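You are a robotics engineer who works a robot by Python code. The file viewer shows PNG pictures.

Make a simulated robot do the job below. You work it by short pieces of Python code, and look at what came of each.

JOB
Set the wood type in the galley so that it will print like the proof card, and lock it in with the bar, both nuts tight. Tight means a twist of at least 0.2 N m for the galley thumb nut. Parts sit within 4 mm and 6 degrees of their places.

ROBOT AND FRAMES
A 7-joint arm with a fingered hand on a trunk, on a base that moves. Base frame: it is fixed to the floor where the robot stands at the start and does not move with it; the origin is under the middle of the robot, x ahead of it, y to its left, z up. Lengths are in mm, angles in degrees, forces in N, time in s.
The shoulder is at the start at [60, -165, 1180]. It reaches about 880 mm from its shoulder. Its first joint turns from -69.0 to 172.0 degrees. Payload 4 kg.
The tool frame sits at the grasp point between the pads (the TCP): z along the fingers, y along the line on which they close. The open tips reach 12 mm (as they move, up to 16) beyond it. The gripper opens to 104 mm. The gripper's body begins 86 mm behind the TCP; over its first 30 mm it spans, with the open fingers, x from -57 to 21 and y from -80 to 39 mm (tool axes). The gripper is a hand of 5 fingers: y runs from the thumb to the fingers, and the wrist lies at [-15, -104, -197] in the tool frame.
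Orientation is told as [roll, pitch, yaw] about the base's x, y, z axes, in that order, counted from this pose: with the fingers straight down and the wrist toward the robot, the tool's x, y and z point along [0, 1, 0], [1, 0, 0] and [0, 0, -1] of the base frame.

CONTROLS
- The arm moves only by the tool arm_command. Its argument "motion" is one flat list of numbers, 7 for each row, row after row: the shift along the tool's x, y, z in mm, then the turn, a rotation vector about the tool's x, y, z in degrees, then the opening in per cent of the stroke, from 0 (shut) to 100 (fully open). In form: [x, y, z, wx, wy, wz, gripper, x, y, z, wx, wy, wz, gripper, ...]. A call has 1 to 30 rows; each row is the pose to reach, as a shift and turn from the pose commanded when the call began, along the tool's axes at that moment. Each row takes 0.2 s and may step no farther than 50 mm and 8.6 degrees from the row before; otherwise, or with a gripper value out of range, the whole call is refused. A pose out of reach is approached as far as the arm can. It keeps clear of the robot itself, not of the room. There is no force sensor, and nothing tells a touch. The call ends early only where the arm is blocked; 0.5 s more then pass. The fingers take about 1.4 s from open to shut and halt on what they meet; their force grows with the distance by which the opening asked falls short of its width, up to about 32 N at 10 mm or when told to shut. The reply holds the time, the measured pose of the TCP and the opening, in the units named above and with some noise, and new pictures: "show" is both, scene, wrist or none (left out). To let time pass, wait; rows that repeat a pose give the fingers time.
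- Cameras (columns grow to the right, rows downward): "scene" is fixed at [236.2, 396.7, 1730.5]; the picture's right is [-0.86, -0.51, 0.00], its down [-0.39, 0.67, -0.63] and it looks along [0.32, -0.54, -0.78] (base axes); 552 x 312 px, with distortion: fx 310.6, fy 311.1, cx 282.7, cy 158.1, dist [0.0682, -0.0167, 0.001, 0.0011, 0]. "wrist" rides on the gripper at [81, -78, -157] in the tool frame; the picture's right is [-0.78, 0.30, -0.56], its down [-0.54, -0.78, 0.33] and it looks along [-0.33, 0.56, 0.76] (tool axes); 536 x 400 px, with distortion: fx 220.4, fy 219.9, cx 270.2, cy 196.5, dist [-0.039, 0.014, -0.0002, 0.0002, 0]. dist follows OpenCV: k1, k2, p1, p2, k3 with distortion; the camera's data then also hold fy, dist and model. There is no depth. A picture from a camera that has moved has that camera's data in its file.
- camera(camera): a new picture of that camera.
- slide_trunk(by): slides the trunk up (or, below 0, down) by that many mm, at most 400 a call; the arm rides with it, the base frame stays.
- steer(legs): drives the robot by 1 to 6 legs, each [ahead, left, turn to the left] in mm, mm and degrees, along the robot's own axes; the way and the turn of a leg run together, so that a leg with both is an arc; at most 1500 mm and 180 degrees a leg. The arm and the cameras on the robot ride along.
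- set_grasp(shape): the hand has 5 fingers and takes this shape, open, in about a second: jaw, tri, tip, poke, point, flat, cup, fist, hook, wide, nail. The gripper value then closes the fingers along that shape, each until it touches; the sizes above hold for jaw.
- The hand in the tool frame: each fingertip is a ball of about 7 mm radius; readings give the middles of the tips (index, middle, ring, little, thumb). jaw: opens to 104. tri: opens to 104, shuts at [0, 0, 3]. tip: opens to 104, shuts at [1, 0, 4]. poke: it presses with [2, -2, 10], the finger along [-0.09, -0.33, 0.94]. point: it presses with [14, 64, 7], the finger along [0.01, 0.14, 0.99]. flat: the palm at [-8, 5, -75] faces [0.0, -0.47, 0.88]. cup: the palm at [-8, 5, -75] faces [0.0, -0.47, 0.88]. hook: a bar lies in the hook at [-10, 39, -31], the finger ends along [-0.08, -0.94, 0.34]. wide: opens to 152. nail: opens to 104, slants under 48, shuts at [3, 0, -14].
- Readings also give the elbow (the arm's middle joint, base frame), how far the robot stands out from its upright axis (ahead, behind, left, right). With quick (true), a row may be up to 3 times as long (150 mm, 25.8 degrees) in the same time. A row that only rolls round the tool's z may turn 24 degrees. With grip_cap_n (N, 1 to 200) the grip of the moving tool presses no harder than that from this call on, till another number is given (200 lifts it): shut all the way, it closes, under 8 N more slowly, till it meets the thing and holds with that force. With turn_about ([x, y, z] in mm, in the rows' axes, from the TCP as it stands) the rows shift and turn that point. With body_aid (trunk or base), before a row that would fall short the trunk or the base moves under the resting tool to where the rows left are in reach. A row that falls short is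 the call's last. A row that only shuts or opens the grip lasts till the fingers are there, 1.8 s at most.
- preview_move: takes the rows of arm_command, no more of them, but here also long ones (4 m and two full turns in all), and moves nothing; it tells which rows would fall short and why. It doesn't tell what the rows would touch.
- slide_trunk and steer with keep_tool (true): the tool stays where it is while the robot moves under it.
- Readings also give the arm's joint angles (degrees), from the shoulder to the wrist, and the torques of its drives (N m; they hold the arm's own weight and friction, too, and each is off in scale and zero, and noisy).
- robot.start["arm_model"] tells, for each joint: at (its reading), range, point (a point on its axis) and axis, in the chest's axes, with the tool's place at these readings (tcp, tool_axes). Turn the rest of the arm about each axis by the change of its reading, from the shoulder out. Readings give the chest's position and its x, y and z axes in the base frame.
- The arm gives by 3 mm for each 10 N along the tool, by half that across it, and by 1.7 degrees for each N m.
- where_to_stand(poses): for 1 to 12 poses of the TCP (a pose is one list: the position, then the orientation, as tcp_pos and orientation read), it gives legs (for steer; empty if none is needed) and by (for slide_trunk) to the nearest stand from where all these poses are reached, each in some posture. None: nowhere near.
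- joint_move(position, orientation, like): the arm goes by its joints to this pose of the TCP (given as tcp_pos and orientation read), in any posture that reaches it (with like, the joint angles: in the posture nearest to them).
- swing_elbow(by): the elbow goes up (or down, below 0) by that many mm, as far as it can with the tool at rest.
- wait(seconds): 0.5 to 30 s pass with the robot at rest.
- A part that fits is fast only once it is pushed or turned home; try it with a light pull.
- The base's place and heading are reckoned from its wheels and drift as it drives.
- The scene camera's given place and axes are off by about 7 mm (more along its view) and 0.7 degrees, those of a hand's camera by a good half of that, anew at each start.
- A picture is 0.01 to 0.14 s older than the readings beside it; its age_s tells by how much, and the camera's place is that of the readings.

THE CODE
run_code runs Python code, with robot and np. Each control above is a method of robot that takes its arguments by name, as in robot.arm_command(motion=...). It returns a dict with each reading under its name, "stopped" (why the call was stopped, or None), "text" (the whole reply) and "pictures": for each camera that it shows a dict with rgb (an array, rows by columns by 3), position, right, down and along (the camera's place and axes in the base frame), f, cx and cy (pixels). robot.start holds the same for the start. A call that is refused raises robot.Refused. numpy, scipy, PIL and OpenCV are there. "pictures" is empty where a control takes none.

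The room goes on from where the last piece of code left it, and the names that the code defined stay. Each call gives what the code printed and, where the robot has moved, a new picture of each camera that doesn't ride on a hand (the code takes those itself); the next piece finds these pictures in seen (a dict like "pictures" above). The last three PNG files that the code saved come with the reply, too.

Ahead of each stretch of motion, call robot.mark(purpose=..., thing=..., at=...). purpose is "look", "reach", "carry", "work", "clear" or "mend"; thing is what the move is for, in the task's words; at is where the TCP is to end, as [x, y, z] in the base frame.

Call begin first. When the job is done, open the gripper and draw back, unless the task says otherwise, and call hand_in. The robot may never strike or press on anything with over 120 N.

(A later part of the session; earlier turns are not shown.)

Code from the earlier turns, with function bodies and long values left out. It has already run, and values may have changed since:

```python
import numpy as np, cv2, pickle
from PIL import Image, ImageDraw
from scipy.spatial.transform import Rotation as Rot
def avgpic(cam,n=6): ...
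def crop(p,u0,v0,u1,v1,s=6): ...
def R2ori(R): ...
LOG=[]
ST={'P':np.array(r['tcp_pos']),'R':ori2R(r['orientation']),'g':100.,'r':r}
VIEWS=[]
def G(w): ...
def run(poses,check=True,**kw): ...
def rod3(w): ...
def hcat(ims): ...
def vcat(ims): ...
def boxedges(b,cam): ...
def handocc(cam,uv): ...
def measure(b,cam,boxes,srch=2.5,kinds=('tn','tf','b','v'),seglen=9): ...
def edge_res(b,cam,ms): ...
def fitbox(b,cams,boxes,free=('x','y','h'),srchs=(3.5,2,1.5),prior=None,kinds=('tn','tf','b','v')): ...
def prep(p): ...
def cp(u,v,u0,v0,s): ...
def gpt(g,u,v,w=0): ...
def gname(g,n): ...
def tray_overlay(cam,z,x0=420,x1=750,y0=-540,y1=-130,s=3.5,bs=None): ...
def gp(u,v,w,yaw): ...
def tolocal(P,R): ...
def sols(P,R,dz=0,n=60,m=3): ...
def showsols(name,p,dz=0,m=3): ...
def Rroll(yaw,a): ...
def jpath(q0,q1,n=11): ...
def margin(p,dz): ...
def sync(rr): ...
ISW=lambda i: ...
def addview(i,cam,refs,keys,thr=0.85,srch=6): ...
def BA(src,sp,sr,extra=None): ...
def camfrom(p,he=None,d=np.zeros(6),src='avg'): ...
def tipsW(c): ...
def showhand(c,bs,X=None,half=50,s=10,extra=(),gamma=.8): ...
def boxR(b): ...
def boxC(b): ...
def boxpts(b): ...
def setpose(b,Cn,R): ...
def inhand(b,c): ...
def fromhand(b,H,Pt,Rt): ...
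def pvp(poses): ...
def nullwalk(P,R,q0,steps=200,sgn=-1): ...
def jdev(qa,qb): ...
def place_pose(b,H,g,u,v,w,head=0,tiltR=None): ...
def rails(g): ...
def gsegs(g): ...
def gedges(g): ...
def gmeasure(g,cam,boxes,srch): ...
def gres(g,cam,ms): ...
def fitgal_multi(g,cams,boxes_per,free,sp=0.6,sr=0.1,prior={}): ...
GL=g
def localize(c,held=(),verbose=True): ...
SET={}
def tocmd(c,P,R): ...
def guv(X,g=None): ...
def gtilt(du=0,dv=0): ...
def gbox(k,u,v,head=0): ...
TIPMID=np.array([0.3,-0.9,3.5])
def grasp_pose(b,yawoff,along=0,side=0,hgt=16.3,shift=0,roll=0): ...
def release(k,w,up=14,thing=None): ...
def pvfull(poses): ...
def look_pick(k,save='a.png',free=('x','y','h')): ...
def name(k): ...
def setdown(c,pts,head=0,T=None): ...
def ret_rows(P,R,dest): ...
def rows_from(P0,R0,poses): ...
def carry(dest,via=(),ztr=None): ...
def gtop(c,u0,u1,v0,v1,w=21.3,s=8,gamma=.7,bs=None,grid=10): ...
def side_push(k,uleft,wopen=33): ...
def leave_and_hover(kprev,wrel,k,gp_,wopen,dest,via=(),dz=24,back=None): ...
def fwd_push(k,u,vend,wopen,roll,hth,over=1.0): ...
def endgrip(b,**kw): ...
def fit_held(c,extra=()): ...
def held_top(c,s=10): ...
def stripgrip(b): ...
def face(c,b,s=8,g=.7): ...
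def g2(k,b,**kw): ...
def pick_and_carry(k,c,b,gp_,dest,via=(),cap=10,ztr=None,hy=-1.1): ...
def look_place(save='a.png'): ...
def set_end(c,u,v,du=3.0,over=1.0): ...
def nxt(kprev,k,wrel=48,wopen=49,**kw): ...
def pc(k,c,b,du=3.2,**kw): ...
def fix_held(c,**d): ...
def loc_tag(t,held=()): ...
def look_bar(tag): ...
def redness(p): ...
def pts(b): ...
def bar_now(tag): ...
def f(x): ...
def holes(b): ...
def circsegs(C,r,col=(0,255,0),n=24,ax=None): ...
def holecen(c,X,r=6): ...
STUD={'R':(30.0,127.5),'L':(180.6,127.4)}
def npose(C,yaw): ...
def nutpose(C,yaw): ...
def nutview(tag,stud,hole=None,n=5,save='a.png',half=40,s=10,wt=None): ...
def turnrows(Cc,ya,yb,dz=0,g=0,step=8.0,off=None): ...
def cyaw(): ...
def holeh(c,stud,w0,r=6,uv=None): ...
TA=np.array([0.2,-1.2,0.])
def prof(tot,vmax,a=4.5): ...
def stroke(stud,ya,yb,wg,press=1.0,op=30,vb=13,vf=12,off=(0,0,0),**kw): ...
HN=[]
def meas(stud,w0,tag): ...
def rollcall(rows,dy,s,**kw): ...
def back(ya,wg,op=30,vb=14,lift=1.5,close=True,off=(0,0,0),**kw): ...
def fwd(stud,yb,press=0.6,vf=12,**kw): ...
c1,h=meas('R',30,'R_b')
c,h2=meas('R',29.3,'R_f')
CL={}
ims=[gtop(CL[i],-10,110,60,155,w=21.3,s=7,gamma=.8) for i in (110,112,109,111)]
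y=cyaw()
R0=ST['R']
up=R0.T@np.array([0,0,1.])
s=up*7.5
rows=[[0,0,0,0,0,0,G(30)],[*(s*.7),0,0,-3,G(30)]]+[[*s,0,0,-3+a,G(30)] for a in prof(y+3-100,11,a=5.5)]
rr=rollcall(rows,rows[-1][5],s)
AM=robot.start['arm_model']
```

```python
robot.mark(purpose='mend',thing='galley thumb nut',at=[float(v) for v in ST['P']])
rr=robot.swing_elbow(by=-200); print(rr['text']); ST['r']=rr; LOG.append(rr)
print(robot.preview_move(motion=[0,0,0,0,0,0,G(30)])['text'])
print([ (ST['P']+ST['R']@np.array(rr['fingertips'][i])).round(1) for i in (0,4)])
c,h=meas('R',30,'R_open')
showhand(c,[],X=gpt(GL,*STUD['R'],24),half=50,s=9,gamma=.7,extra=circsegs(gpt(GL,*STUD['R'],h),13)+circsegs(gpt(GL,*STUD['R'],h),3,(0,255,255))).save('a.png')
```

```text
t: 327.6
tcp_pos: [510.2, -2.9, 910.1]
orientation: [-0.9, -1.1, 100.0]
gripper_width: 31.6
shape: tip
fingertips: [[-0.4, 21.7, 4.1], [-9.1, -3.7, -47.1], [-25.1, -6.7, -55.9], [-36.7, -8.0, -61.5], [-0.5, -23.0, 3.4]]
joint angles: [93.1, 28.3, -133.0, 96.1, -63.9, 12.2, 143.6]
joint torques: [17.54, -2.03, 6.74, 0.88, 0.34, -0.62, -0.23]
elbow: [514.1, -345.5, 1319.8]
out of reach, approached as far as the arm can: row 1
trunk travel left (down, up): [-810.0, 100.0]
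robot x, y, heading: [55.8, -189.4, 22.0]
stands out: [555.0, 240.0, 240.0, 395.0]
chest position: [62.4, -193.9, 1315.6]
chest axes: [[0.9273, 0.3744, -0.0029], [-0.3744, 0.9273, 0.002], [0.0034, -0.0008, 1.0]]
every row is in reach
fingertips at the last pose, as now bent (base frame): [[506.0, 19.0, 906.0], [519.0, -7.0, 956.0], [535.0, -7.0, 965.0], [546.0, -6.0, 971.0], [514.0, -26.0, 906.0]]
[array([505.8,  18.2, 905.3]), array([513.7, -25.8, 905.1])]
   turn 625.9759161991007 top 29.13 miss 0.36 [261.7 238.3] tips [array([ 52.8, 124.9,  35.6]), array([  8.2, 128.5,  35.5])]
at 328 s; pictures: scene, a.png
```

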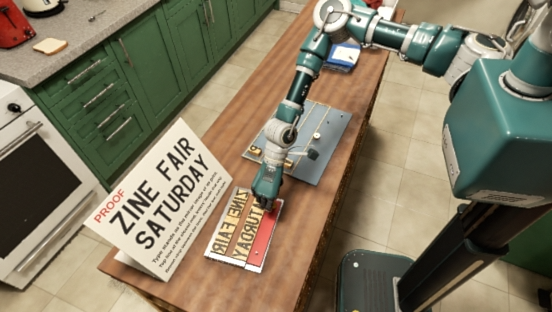

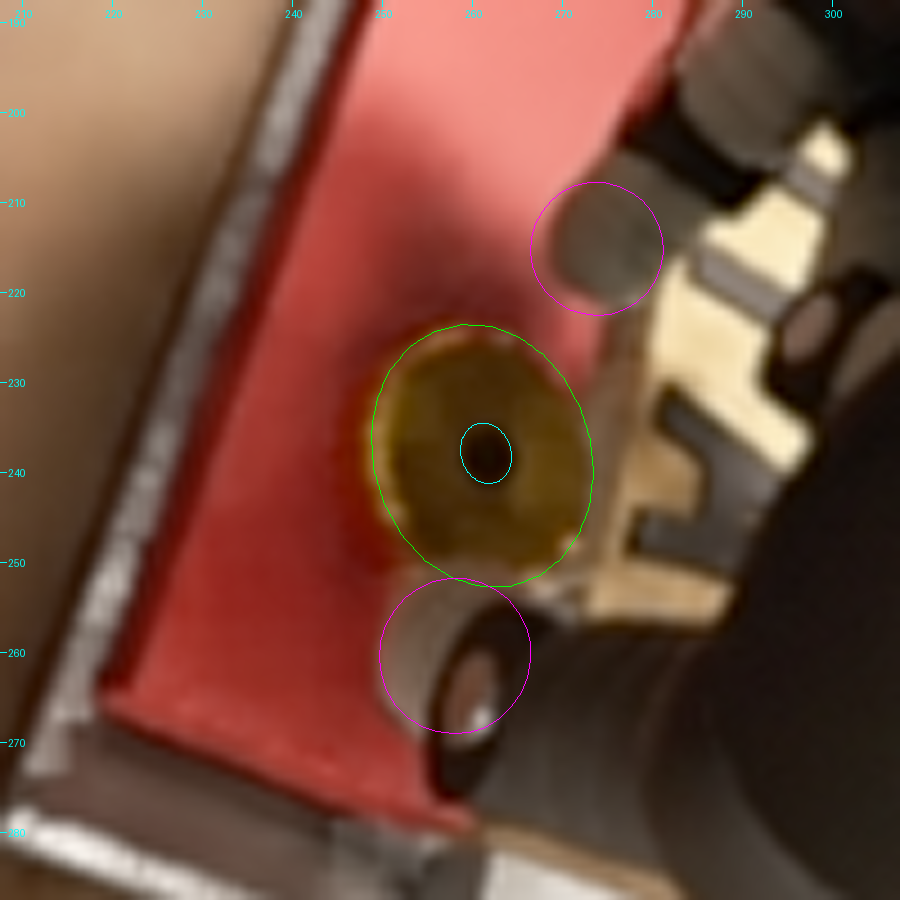

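```python
from scipy.optimize import least_squares
def fk(q,rr=None,full=False):
    rr=ST['r'] if rr is None else rr
    Cp=np.array(rr['chest position']); Ca=np.array(rr['chest axes']).T
    R=np.eye(3); t=np.zeros(3); pts=[]; axs=[]
    for i in range(7):
        a=np.array(AM['axis'][i]); a=a/np.linalg.norm(a); p=np.array(AM['point'][i])
        pts.append(R@p+t); axs.append(R@a)
        Q=rod3(a*(q[i]-AM['at'][i])); t=R@(p-Q@p)+t; R=R@Q
    P=Cp+Ca@(R@np.array(AM['tcp'])+t); Rt=Ca@R@np.array(AM['tool_axes']).T
    if full: return P,Rt,[Cp+Ca@p for p in pts],[Ca@a for a in axs]
    return P,Rt
P_,R_,pts,axs=fk(ST['r']['joint angles'],full=True); print(P_.round(1),R2ori(R_).round(1),pts[3].round(0))
def ik(P,R,ez,q0):
    def f(q):
        p,r,pts,_=fk(q,full=True); return np.r_[p-P,np.degrees(Rot.from_matrix(r@R.T).as_rotvec())*3,(pts[3][2]-ez)*.5]
    s=least_squares(f,q0); return s.x,s.cost
qn=np.array([62,35,-92,95,70,-45,-20.])
for ez in (1170,1230,1280,1320,1345,1362):
    out=[]
    for yw in (50,65,80,90,100,110,125,145):
        Q=rod3([0,0,yw-cyaw()]); q,cs=ik(ST['P'],Q@ST['R'],ez,qn if ez<1300 else np.array([93,28,-133,96,60,-30,0.]))
        if q[5]>0: q[4]+=180; q[5]*=-1; q[6]+=180
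        q=(q+180)%360-180
        out.append('%d:(%d,%d,%d|q2 %d)'%(yw,q[4],q[5],q[6],q[1]))
    print(ez,' '.join(out))
```

```text
[509.3  -1.4 908.7] [ -1.   -0.8 100. ] [ 517. -343. 1318.]
1170 50:(25,-57,60|q2 37) 65:(36,-47,37|q2 39) 80:(54,-42,10|q2 40) 90:(67,-41,-9|q2 39) 100:(79,-43,-27|q2 38) 110:(89,-48,-44|q2 36) 125:(99,-57,-63|q2 33) 145:(105,-71,-84|q2 27)
1230 50:(25,-51,74|q2 35) 65:(34,-39,53|q2 37) 80:(53,-31,23|q2 39) 90:(71,-29,-1|q2 38) 100:(88,-31,-25|q2 37) 110:(102,-35,-46|q2 36) 125:(115,-45,-68|q2 32) 145:(123,-59,-90|q2 26)
1280 50:(24,-46,87|q2 30) 65:(29,-33,68|q2 33) 80:(47,-22,38|q2 34) 90:(72,-19,6|q2 34) 100:(99,-20,-27|q2 33) 110:(119,-25,-53|q2 32) 125:(134,-36,-78|q2 28) 145:(141,-51,-99|q2 22)
1320 50:(21,-43,100|q2 24) 65:(21,-29,85|q2 27) 80:(34,-16,59|q2 29) 90:(66,-10,20|q2 29) 100:(119,-11,-39|q2 28) 110:(144,-18,-70|q2 26) 125:(156,-30,-92|q2 23) 145:(162,-46,-111|q2 16)
1345 50:(18,-40,110|q2 19) 65:(14,-27,98|q2 22) 80:(16,-13,83|q2 24) 90:(40,-4,51|q2 24) 100:(157,-6,-72|q2 23) 110:(171,-15,-92|q2 22) 125:(175,-29,-106|q2 18) 145:(179,-45,-122|q2 10)
1362 50:(16,-39,117|q2 15) 65:(8,-26,109|q2 19) 80:(0,-12,105|q2 20) 90:(-29,-3,125|q2 20) 100:(-152,-6,-117|q2 19) 110:(-164,-15,-112|q2 17) 125:(-167,-29,-118|q2 13) 145:(-165,-46,-131|q2 4)
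at 328 s; pictures: none, as the robot has not moved
```

```python
rr=robot.swing_elbow(by=38); ST['r']=rr; LOG.append(rr); print(rr['joint angles'],rr['elbow'],rr['tcp_pos'])
y=cyaw()
rr=rollcall([[0,0,0,0,0,a,G(30)] for a in prof(y-66,6,a=3)],y-66,np.zeros(3)); print(rr['elbow'])
if rr['joint angles'][5]<-10:
    rr=robot.swing_elbow(by=-(rr['elbow'][2]-1150)); ST['r']=rr; LOG.append(rr); print(rr['text'])
print(robot.preview_move(motion=[0,0,0,0,0,0,G(30)])['text'])
print([ (ST['P']+ST['R']@np.array(rr['fingertips'][i])).round(1) for i in (0,4)])
```

```text
[93.1, 28.3, -133.0, 96.1, -63.8, 12.2, 143.6] [514.1, -345.5, 1319.8] [510.2, -2.8, 910.1]
t 332.1 None [-0.2, -1.6, 65.8] w 31.6 err [2.9 0.  0.8] q [  92   29 -132  107   25  -29   81] tq [16.41, -2.72, 7.09, 1.34, -0.41, 0.15, -0.17] 7
[514.4, -349.9, 1312.1]
t: 333.9
tcp_pos: [512.7, -3.2, 909.9]
orientation: [-0.1, -1.6, 65.9]
gripper_width: 31.6
shape: tip
fingertips: [[-0.4, 21.7, 4.1], [-9.1, -3.7, -47.1], [-25.1, -6.7, -55.9], [-36.7, -8.0, -61.5], [-0.5, -23.0, 3.4]]
joint angles: [52.5, 39.1, -81.1, 106.6, 38.8, -49.1, 31.2]
joint torques: [14.11, -0.15, 7.25, 4.04, -0.37, 0.75, -0.18]
elbow: [454.5, -424.4, 1150.1]
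trunk travel left (down, up): [-811.0, 99.0]
robot x, y, heading: [55.8, -189.4, 22.0]
stands out: [550.0, 240.0, 240.0, 434.0]
chest position: [61.1, -193.8, 1316.9]
chest axes: [[0.9273, 0.3744, -0.0024], [-0.3744, 0.9273, 0.0022], [0.003, -0.0011, 1.0]]
every row is in reach
fingertips at the last pose, as now bent (base frame): [[519.0, 17.0, 906.0], [516.0, -12.0, 956.0], [530.0, -21.0, 965.0], [539.0, -27.0, 971.0], [501.0, -24.0, 905.0]]
[array([519.1,  16.2, 905.5]), array([501. , -24.6, 904.9])]
at 334 s; pictures: scene
```

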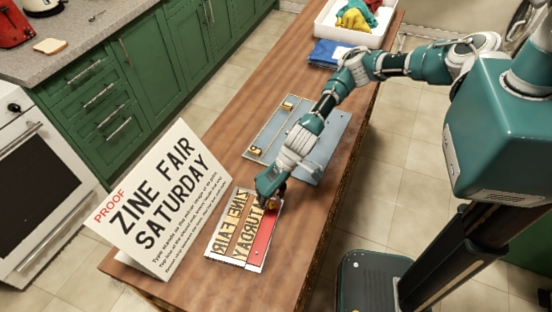

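```python
Cc=ST['P']+ST['R']@TA; print(guv(Cc).round(2))
tgt=gpt(GL,30.5,129.0,0); off=(tgt-Cc)*[1,1,0]; dz=26.3-guv(ST['P']+ST['R']@TIPMID)[2]
y=cyaw(); ps=[]
for a in prof(143-y,8.2,a=4.2):
    t=a/(143-y); Q=rod3([0,0,a]); ps.append((Cc+Q@(ST['P']-Cc)+off*min(1,2*t)+np.array([0,0,dz*min(1,t*1.15)]),Q@ST['R'],G(28.5)))
ps.append((ps[-1][0],ps[-1][1],0))
robot.mark(purpose='work',thing='galley thumb nut',at=[float(v) for v in ps[-1][0]])
rr=run(ps); print(rr['joint angles']); c1,h=meas('R',29.5,'R_b')
fwd('R',66,press=0.4); c,h2=meas('R',29.3,'R_f')
hcat([showhand(cc,[],X=gpt(GL,*STUD['R'],24),half=40,s=10,gamma=.6,extra=circsegs(gpt(GL,*STUD['R'],hh),13)+circsegs(gpt(GL,*STUD['R'],hh),3,(0,255,255))) for cc,hh in ((c1,h),(c,h2))]).save('a.png')
```

```text
[ 30.43 128.14  39.4 ]
t 337.8 tcp [508.2, -2.4, 900.5] [-0.2, -1.7, 142.9] w 20.3 err [0.7 1.4 1.1] rows 12
[63.2, 26.9, -85.3, 74.7, 108.2, -68.0, -84.2]
   turn 625.9759161991007 top 29.49 miss 0.13 [268.  236.2] tips [array([ 42.3, 138.7,  25.9]), array([ 15.4, 115.9,  25.6])]
t 340.0 None [1.5, -0.5, 66.1] w 18.5 err [1.5 1.  0.5] q [ 56  39 -86 104  41 -46  32] tq [13.88, -0.24, 7.77, 3.62, -0.09, 0.51, -0.16] 9
   turn 702.9759161991007 top 29.75 miss 0.24 [268.4 236.4] tips [array([ 42.3, 116.8,  25. ]), array([ 16.6, 138.9,  25.9])]
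at 340 s; pictures: scene, a.png
```

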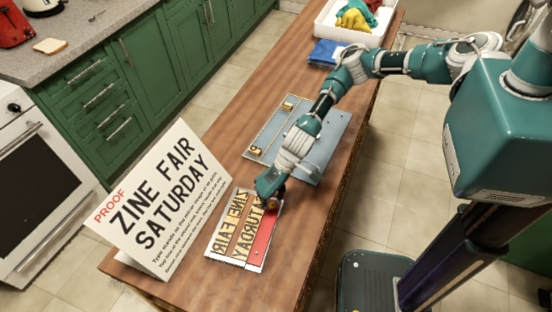

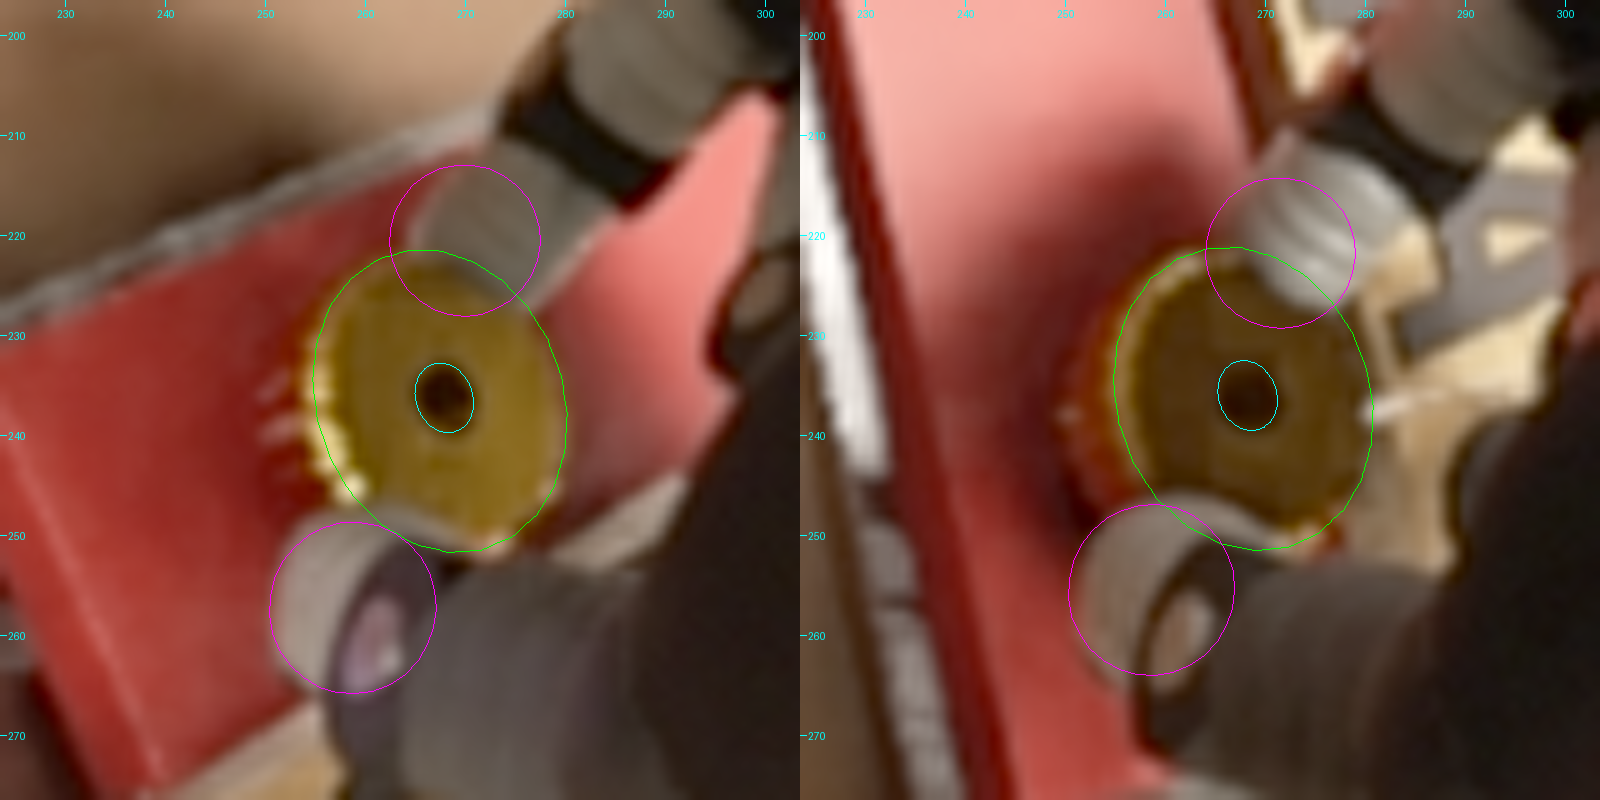

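```python
def series(stud,n,ya,yb,wg0,dw,h,press=0.3,op=28,**kw):
    ims=[]
    for k in range(n):
        rr=stroke(stud,ya,yb,wg0+dw*k,press=press,op=op,vb=14,vf=13,**kw); c,h=meas(stud,h,stud+'_s')
        ims.append(showhand(c,[],X=gpt(GL,*STUD[stud],24),half=32,s=8,gamma=.7,extra=circsegs(gpt(GL,*STUD[stud],h),13)+circsegs(gpt(GL,*STUD[stud],h),3,(0,255,255))))
        q=rr['joint angles']; print('   q',np.round(q).astype(int),rr['elbow'])
        if abs(q[5])<28 or rr['joint torques'][6]>0.15: break
    vcat([hcat(ims[i:i+3]) for i in range(0,len(ims),3)]).save('a.png'); return c,h
c,h=series('R',4,143,66,27.4,-0.15,29.6)
```

```text
t 345.8 None [1.7, -0.6, 66.0] w 19.7 err [2.1 0.7 0.4] tips [1.6, 16.0, 4.0] [-1.3, -19.3, 3.4] tq [14.22, -0.28, 8.4, 3.89, -0.21, 0.71, -0.14] 18
   turn 779.9759161991007 top 29.42 miss 0.02 [267.9 236. ] tips [array([ 44.4, 118.6,  27. ]), array([ 15.1, 138.5,  27.2])]
   q [ 58  39 -89 105  42 -44  35] [467.3, -420.8, 1172.7]
t 352.1 None [1.7, -0.3, 66.0] w 18.4 err [2.3 0.6 0. ] tips [1.6, 16.0, 4.0] [-1.3, -19.3, 3.4] tq [13.05, 0.44, 7.0, 4.18, 0.2, 0.39, -0.08] 18
   turn 856.9759161991007 top 29.19 miss 0.42 [268.  236.2] tips [array([ 44.2, 118.4,  26.4]), array([ 14.9, 138.2,  26.8])]
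   q [ 62  39 -94 105  41 -43  38] [474.8, -416.6, 1186.1]
t 358.0 None [1.4, -0.7, 65.8] w 18.9 err [ 0.5  1.  -0.6] tips [-0.2, 15.2, 3.9] [0.4, -20.5, 3.9] tq [14.3, -0.3, 7.88, 3.88, -0.04, 0.29, -0.16] 18
   turn 933.9759161991007 top 29.40 miss 0.20 [269.1 236.9] tips [array([ 43.5, 117.9,  26.1]), array([ 16.1, 140.8,  25.7])]
   q [ 62  39 -95 105  40 -42  39] [475.4, -415.8, 1187.0]
t 364.0 None [1.5, -0.9, 66.2] w 19.4 err [ 0.9  0.8 -0.1] tips [1.3, 14.7, 4.1] [-0.8, -19.7, 2.9] tq [13.89, -1.24, 7.77, 3.76, 0.04, 0.55, -0.1] 18
   turn 1010.9759161991007 top 28.73 miss 0.38 [268.1 236.9] tips [array([ 43.7, 119. ,  26.1]), array([ 15.5, 138.8,  26.8])]
   q [ 62  39 -94 105  41 -42  38] [475.1, -418.0, 1184.0]
at 364 s; pictures: scene, a.png
```

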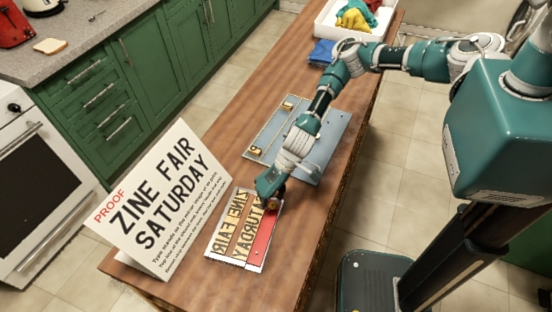

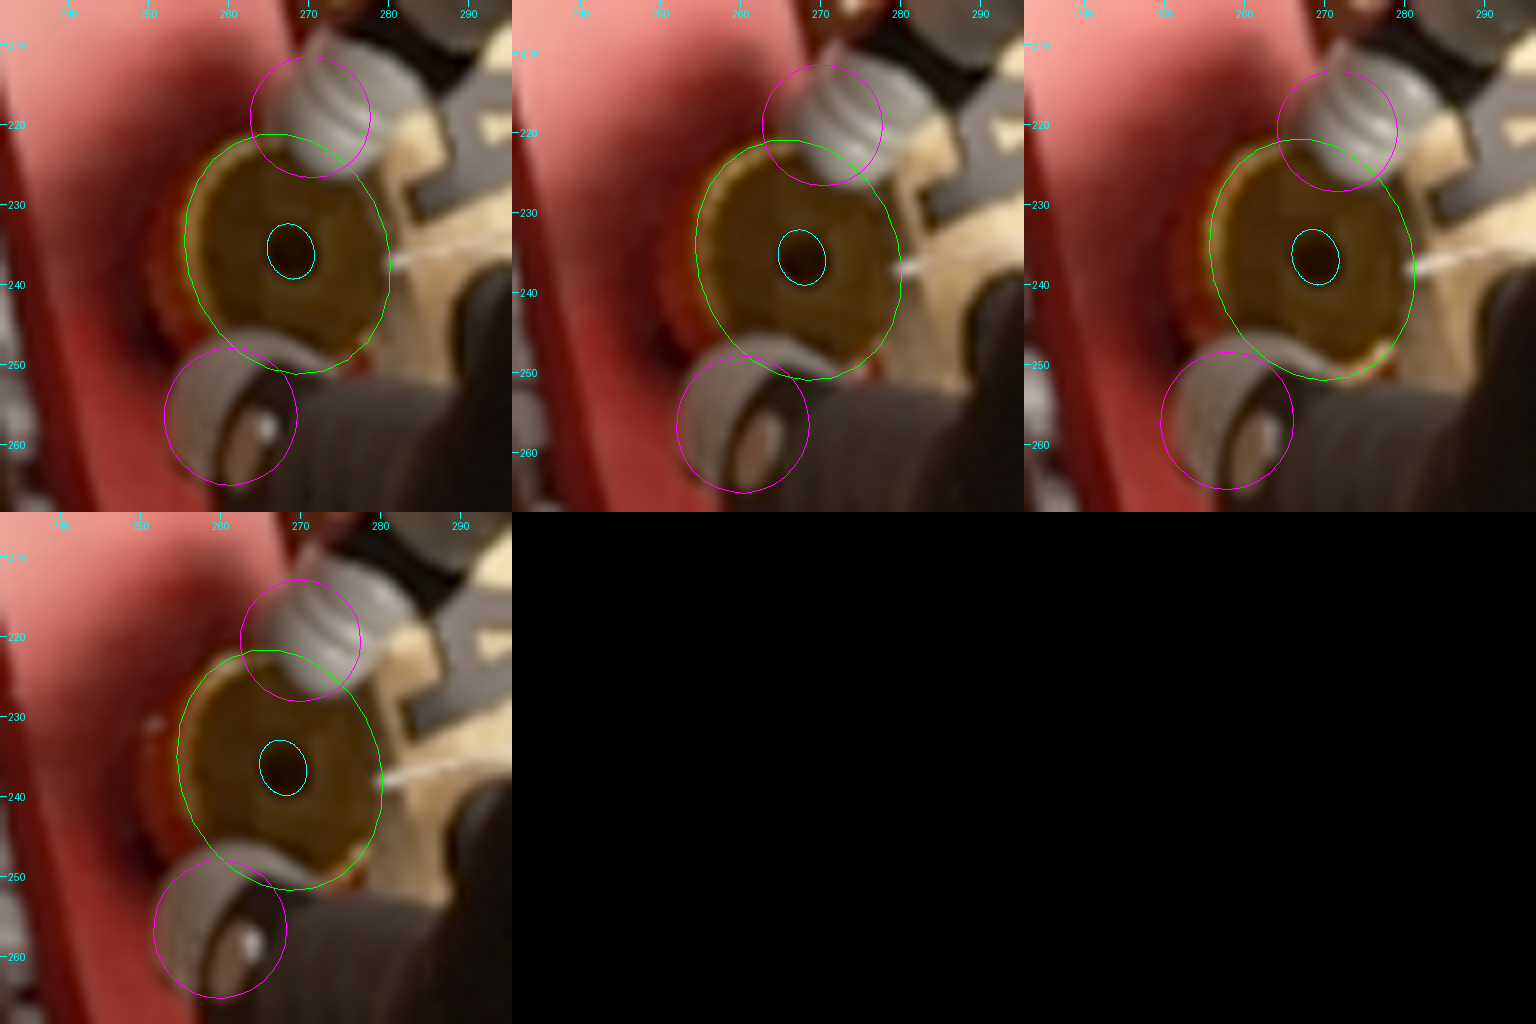

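```python
c,h=series('R',5,142,66,26.5,-0.2,28.7)
```

```text
t 369.8 None [1.5, -0.7, 65.9] w 20.2 err [ 0.1  1.3 -0.1] tips [1.3, 14.7, 4.1] [1.0, -19.8, 2.5] tq [13.99, 2.47, 7.17, 2.86, -0.5, -0.13, -0.29] 18
   turn 1086.9759161991005 top 28.97 miss 0.37 [269.3 237.4] tips [array([ 44.4, 119.5,  25.6]), array([ 17.3, 140.8,  26.8])]
   q [ 62  39 -95 105  40 -42  39] [476.8, -413.4, 1189.4]
t 375.8 None [1.6, -0.7, 65.9] w 19.5 err [ 0.6  1.  -0.3] tips [-0.1, 15.2, 3.7] [-1.5, -18.8, 2.2] tq [14.82, 0.34, 8.27, 3.9, -0.07, 0.6, -0.14] 18
   turn 1162.9759161991005 top 28.20 miss 0.36 [268.7 237.1] tips [array([ 43.5, 117.8,  25.4]), array([ 16.1, 138. ,  26.4])]
   q [ 62  39 -94 105  41 -42  38] [474.6, -414.8, 1185.0]
t 381.4 None [1.5, -0.6, 65.9] w 19.7 err [ 1.   2.4 -0.2] tips [1.2, 15.3, 4.7] [-1.5, -20.3, 2.8] tq [14.64, 0.01, 7.53, 4.02, -0.04, 0.36, -0.22] 18
   turn 1238.9759161991005 top 28.57 miss 0.46 [269.  237.7] tips [array([ 44.9, 118.7,  24.6]), array([ 15.4, 138.9,  26.1])]
   q [ 62  39 -94 104  41 -42  39] [475.7, -415.1, 1184.8]
t 387.2 None [1.3, -0.6, 65.8] w 18.8 err [ 0.7  1.9 -0. ] tips [1.2, 15.3, 4.7] [0.4, -19.5, 2.7] tq [14.77, -0.19, 7.68, 3.84, -0.09, 0.26, -0.29] 18
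   turn 1314.9759161991005 top 29.27 miss 0.68 [268.8 236.9] tips [array([ 45.1, 120.6,  27.9]), array([ 17.4, 141.8,  29.5])]
   q [ 63  39 -96 105  40 -42  40] [479.7, -414.8, 1188.5]
t 393.2 None [1.7, -0.5, 66.1] w 18.9 err [ 0.4  0.8 -0.3] tips [0.5, 16.2, 3.9] [-1.5, -19.4, 2.6] tq [14.66, 0.05, 7.82, 3.87, 0.07, 0.78, -0.08] 18
   turn 1390.9759161991005 top 27.74 miss 0.29 [268.8 236.4] tips [array([ 44.2, 118.1,  25.1]), array([ 15.1, 138.8,  26.1])]
   q [ 62  39 -94 104  41 -42  38] [474.4, -414.1, 1188.1]
at 393 s; pictures: scene, a.png
```

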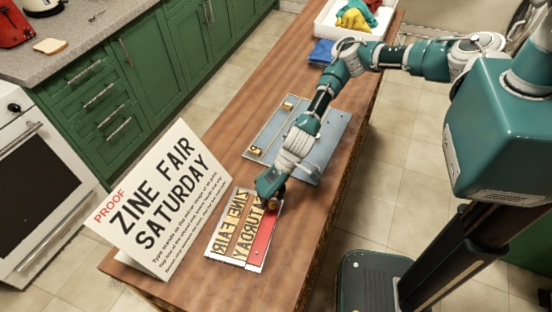

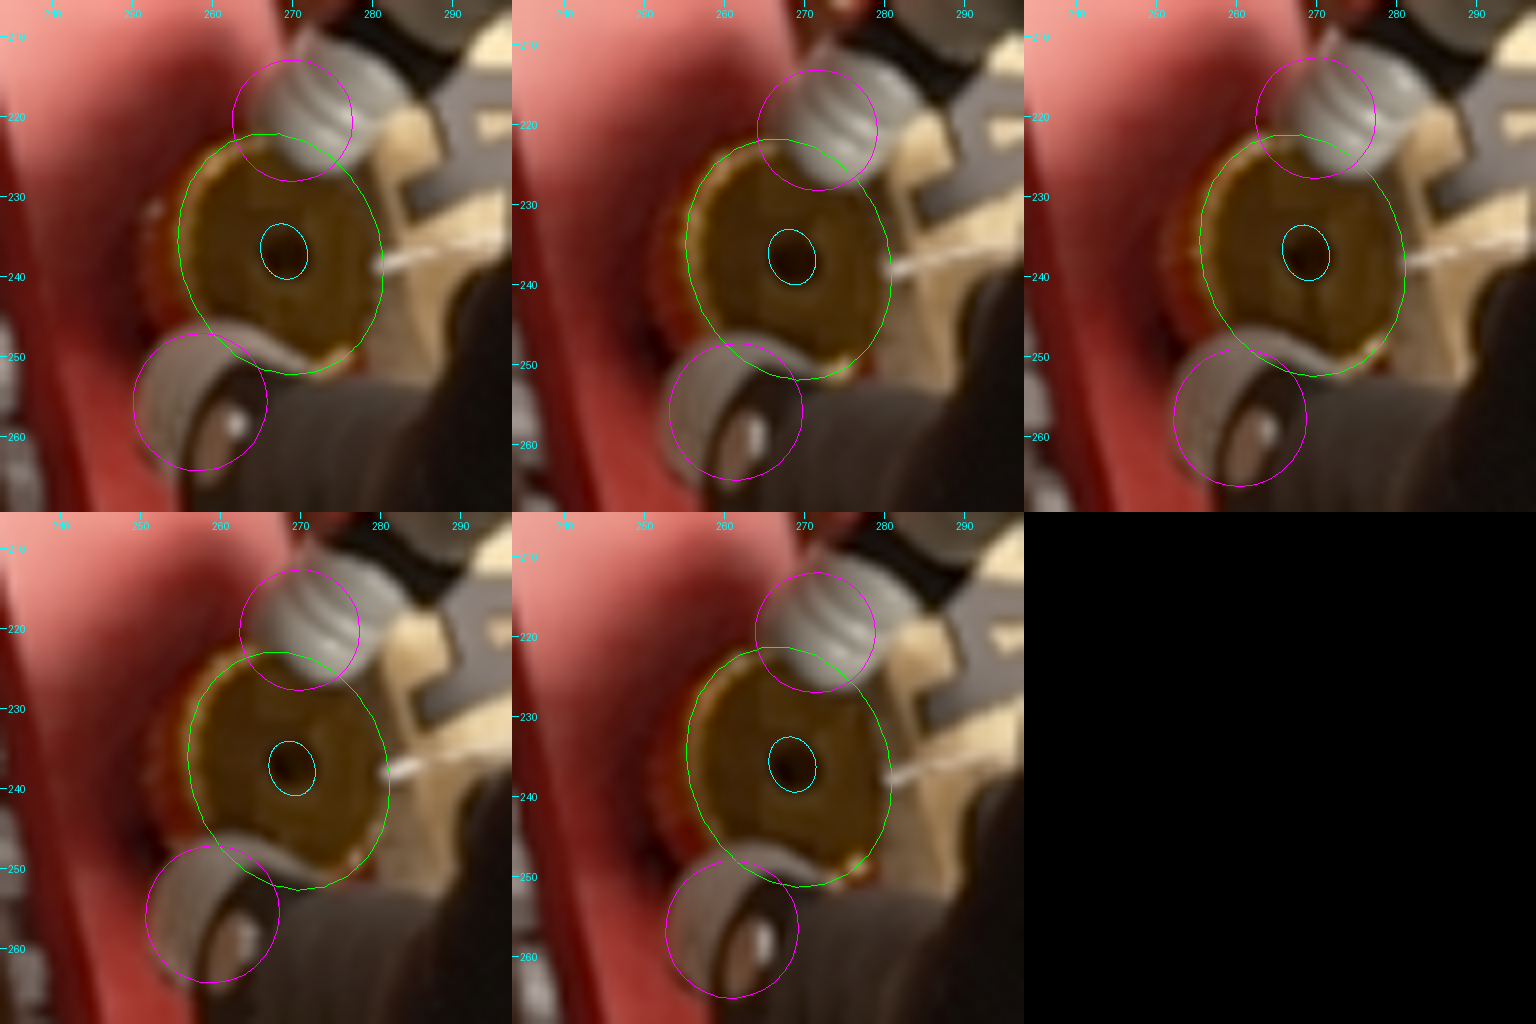

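```python
c,h=series('R',4,140,68,25.5,-0.17,27.7,off=(0,0,0))
print([(int(t),round(float(h_),2)) for s_,t,h_,m in HN])
```

```text
t 399.2 None [2.1, -0.6, 68.4] w 16.8 err [-4.6  4.7  0.4] tips [1.3, 11.2, 2.9] [6.6, -12.4, 1.5] tq [17.57, 6.15, 8.35, 0.06, -1.63, -0.97, -0.59] 18
   turn 1462.9759161991005 top 11.57 miss 0.94 [264.9 244.8] tips [array([ 47.3, 126.6,  25.5]), array([ 31.5, 144.9,  26.8])]
   q [ 65  39 -98 104  44 -40  37] [481.7, -412.0, 1194.3]
t 405.3 None [2.1, -0.9, 68.1] w 10.0 err [-5.7  2.2  1.9] tips [3.2, 2.3, 2.0] [3.9, -9.2, 0.0] tq [17.02, 6.31, 7.89, -0.12, -1.7, -1.23, -0.75] 18
   turn 1534.9759161991005 top 13.35 miss 2.02 [267.3 242.2] tips [array([ 40.3, 136.9,  28.6]), array([ 31.5, 144.4,  30.4])]
   q [  66   39 -100  104   43  -39   39] [482.1, -410.5, 1198.8]
t 411.5 None [2.0, -1.0, 68.4] w 2.1 err [-4.6  5.5  2.3] tips [2.7, 0.6, 2.7] [3.9, -8.5, 0.9] tq [17.05, 6.48, 7.55, -0.03, -1.67, -1.44, -0.82] 18
   turn 1606.9759161991005 top -0.10 miss 3.73 [262.8 253.3] tips [array([ 41.2, 137.8,  27.6]), array([ 34.6, 144.2,  29.3])]
   q [  67   39 -100  105   43  -38   39] [482.1, -410.5, 1198.8]
t 417.8 None [2.2, -1.1, 68.2] w 9.2 err [-5.4  4.6  0.2] tips [1.6, 1.2, 1.7] [3.1, -10.0, -0.9] tq [17.54, 5.12, 8.46, 0.59, -1.64, -0.99, -0.69] 18
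   turn 1678.9759161991005 top 10.65 miss 2.67 [267.5 243.7] tips [array([ 40.3, 136.8,  27. ]), array([ 32.2, 144.8,  29.4])]
   q [  67   39 -100  105   42  -38   40] [484.0, -408.1, 1200.2]
[(88, 31.42), (176, 31.06), (176, 31.17), (400, 29.6), (400, 31.21), (625, 29.39), (625, 29.13), (625, 29.49), (702, 29.75), (779, 29.42), (856, 29.19), (933, 29.4), (1010, 28.73), (1086, 28.97), (1162, 28.2), (1238, 28.57), (1314, 29.27), (1390, 27.74), (1462, 11.57), (1534, 13.35), (1606, -0.1), (1678, 10.65)]
at 418 s; pictures: scene, a.png
```

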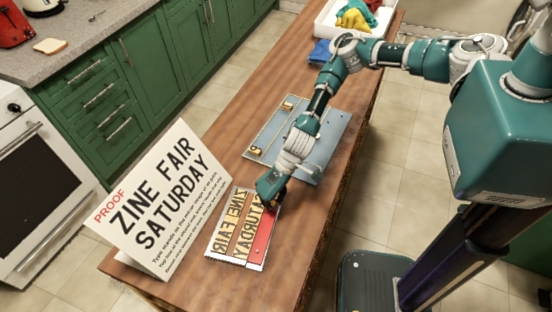

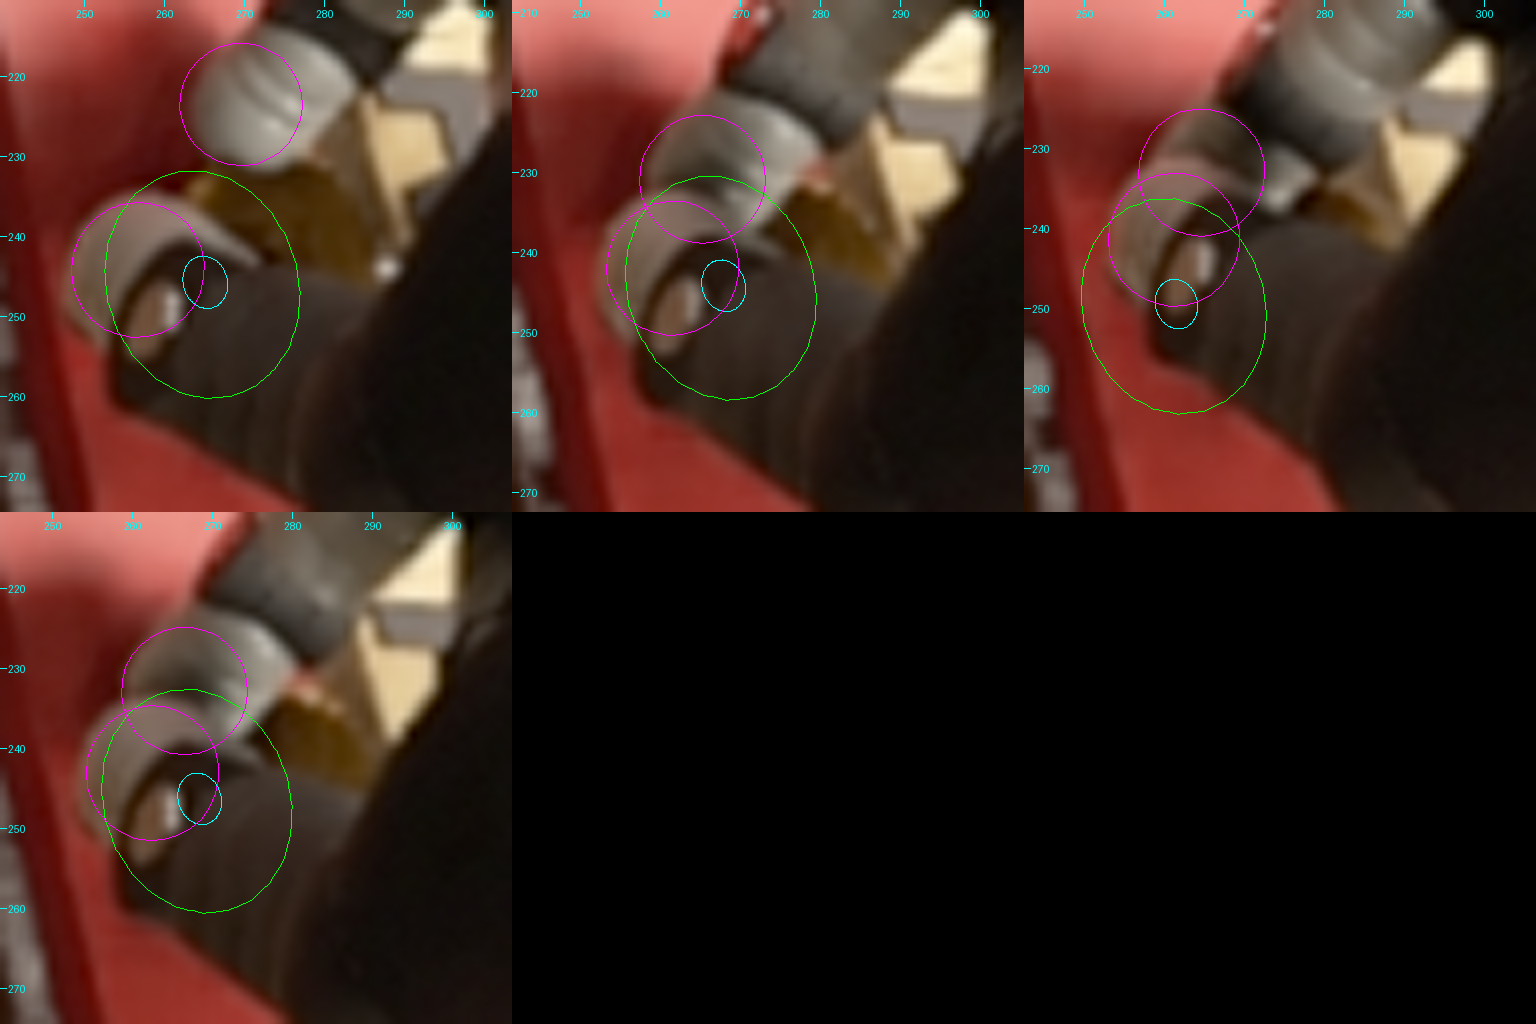

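```python
V=VIEWS[-1]; c0=camfrom(V); c=localize(c0)
Image.fromarray(V['rgb'].astype(np.uint8)).resize((1340,1000),Image.LANCZOS).save('a.png')
gtop(c0,-15,225,-10,160,s=6,bs=[b for k,b in SET.items() if b['H']>20]).save('b.png')
for r in LOG[-6:]: print(r['t'],r['tcp_pos'],r['orientation'],r['gripper_width'],r['chest position'],r['robot x, y, heading'])
print(guv(ST['P']+ST['R']@TA).round(2), guv(ST['P']+ST['R']@TIPMID).round(2))
```

```text
loc [24] [-4.45  0.33  0.24  0.49  0.17 -0.92] dTCP [-4.14  0.08  0.35]
387.2 [509.7, -1.8, 898.6] [1.3, -0.6, 65.8] 18.8 [61.4, -193.7, 1314.6] [55.8, -189.4, 22.0]
393.2 [509.4, -2.9, 898.1] [1.7, -0.5, 66.1] 18.9 [61.6, -193.8, 1318.3] [55.8, -189.4, 22.0]
399.2 [504.3, 1.0, 898.6] [2.1, -0.6, 68.4] 16.8 [58.7, -191.7, 1314.6] [55.7, -189.3, 22.0]
405.3 [503.2, -1.5, 900.0] [2.1, -0.9, 68.1] 10.0 [58.7, -192.0, 1316.0] [55.8, -189.4, 22.0]
411.5 [504.3, 1.8, 900.2] [2.0, -1.0, 68.4] 2.1 [58.7, -191.5, 1313.7] [55.8, -189.3, 22.0]
417.8 [503.5, 0.9, 897.9] [2.2, -1.1, 68.2] 9.2 [59.0, -191.9, 1313.7] [55.8, -189.3, 22.0]
[ 30.5  129.    28.18] [ 30.88 128.96  24.69]
at 418 s; pictures: a.png, b.png
```

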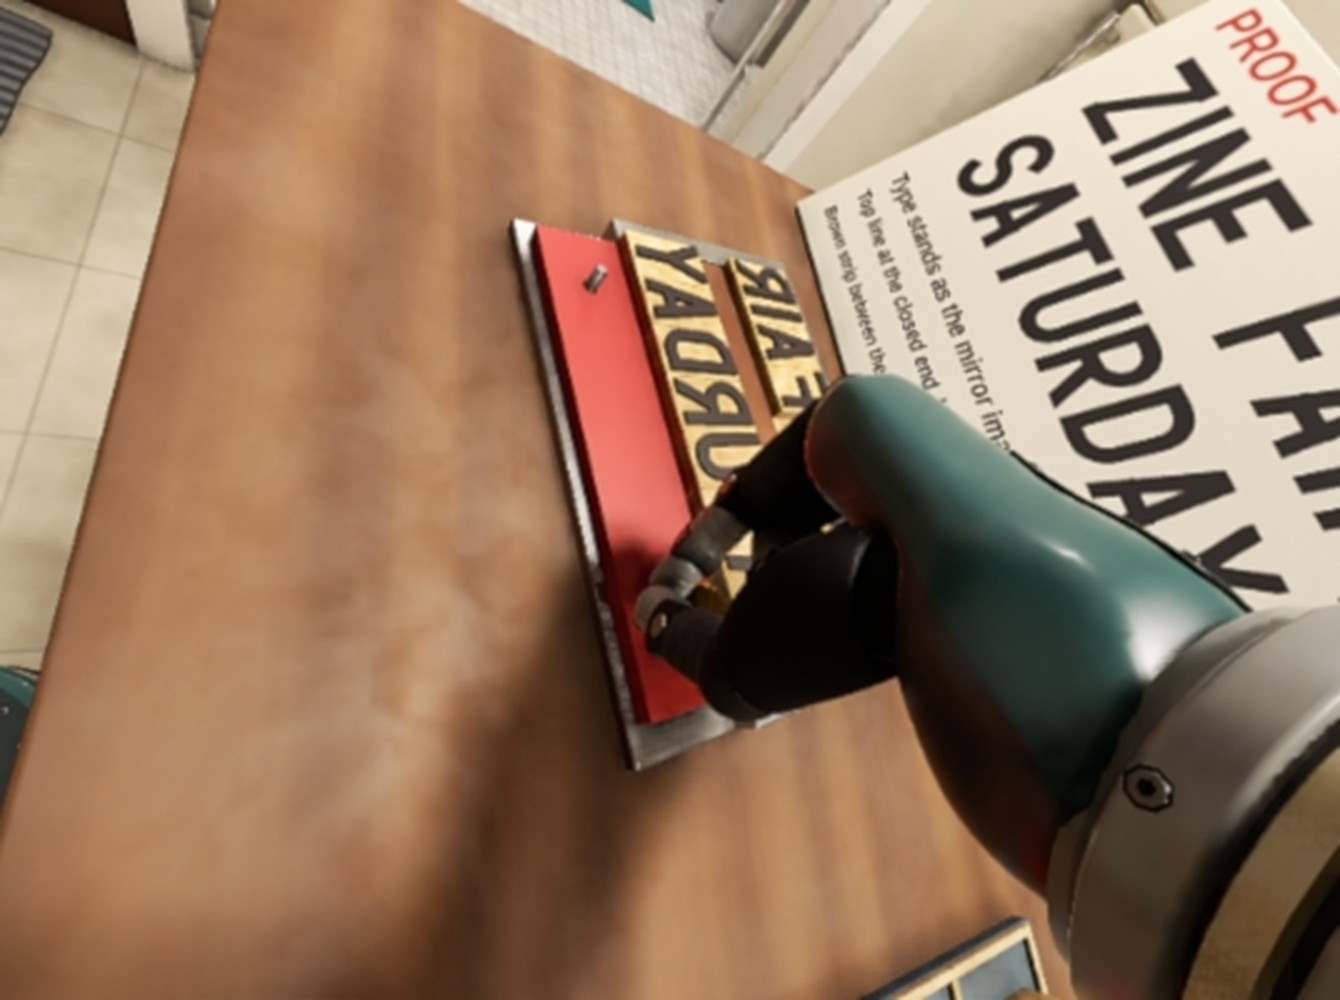

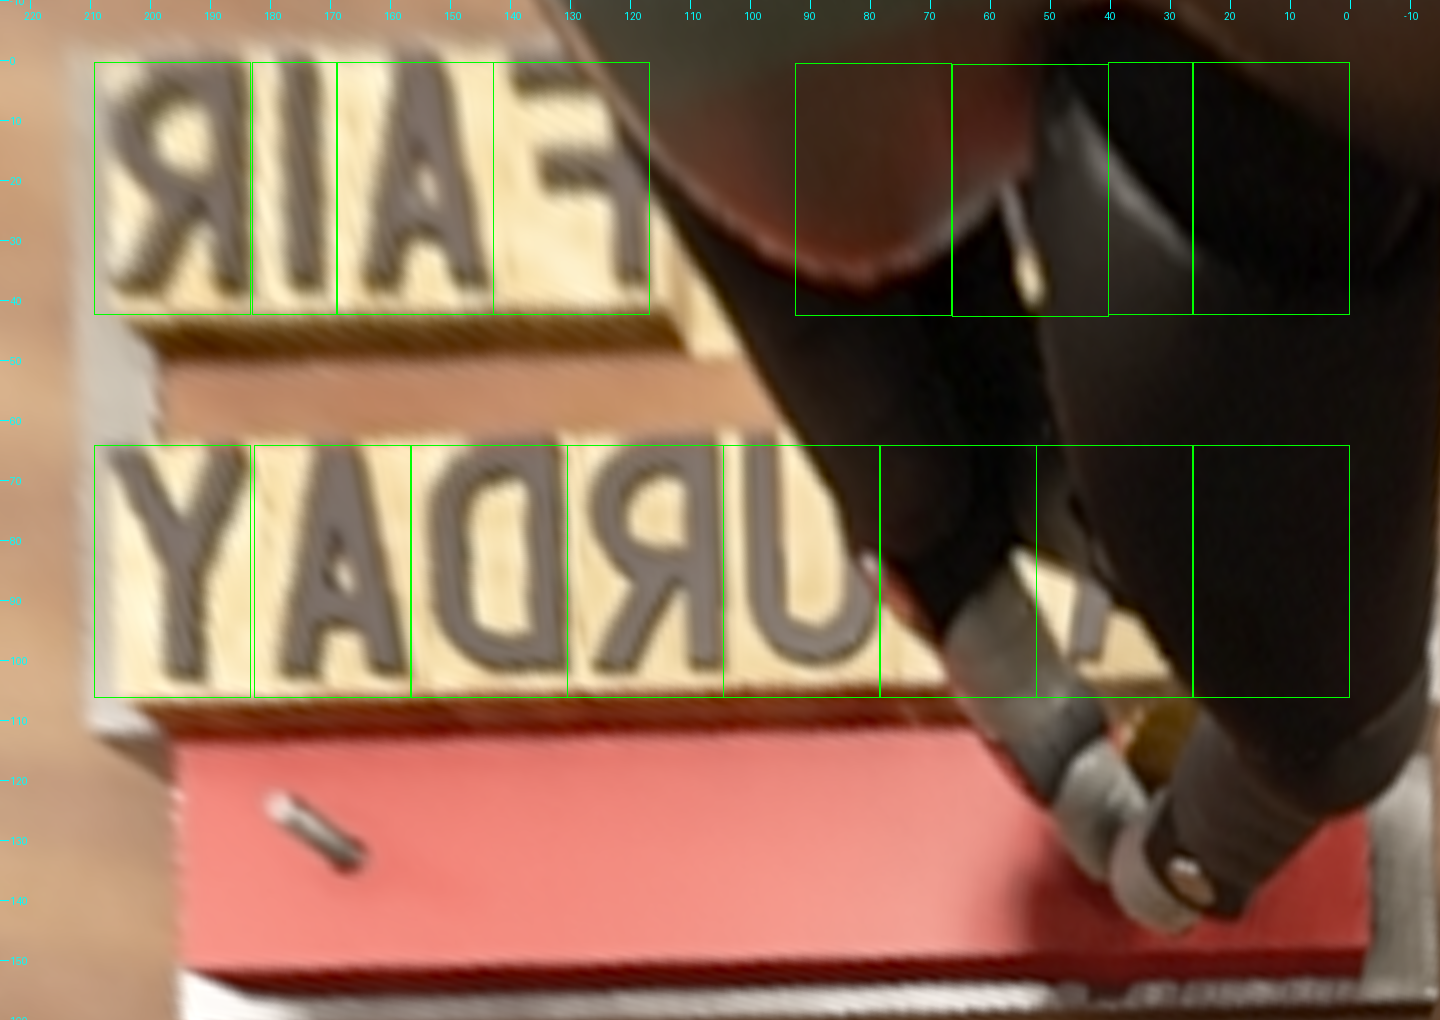

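```python
ca=camfrom(VIEWS[-5]); cb=camfrom(VIEWS[-1]); print(VIEWS[-5]['tcp'],VIEWS[-1]['tcp'])
def rgbpair(A,B):
    a=np.asarray(A.convert('L'),float); b=np.asarray(B.convert('L'),float); return Image.fromarray(np.stack([a,b,b],-1).astype(np.uint8))
A=gtop(ca,-130,330,-90,260,w=-3,s=3,grid=50); Bq=gtop(cb,-130,330,-90,260,w=-3,s=3,grid=50)
rgbpair(A,Bq).save('a.png')
print(list(seen.keys())); sc=avgpic('scene',6); crop(sc,190,170,300,285,8).save('b.png')
```

```text
[509.4  -2.9 898.1] [503.5   0.9 897.9]
['scene']
at 418 s; pictures: a.png, b.png
```

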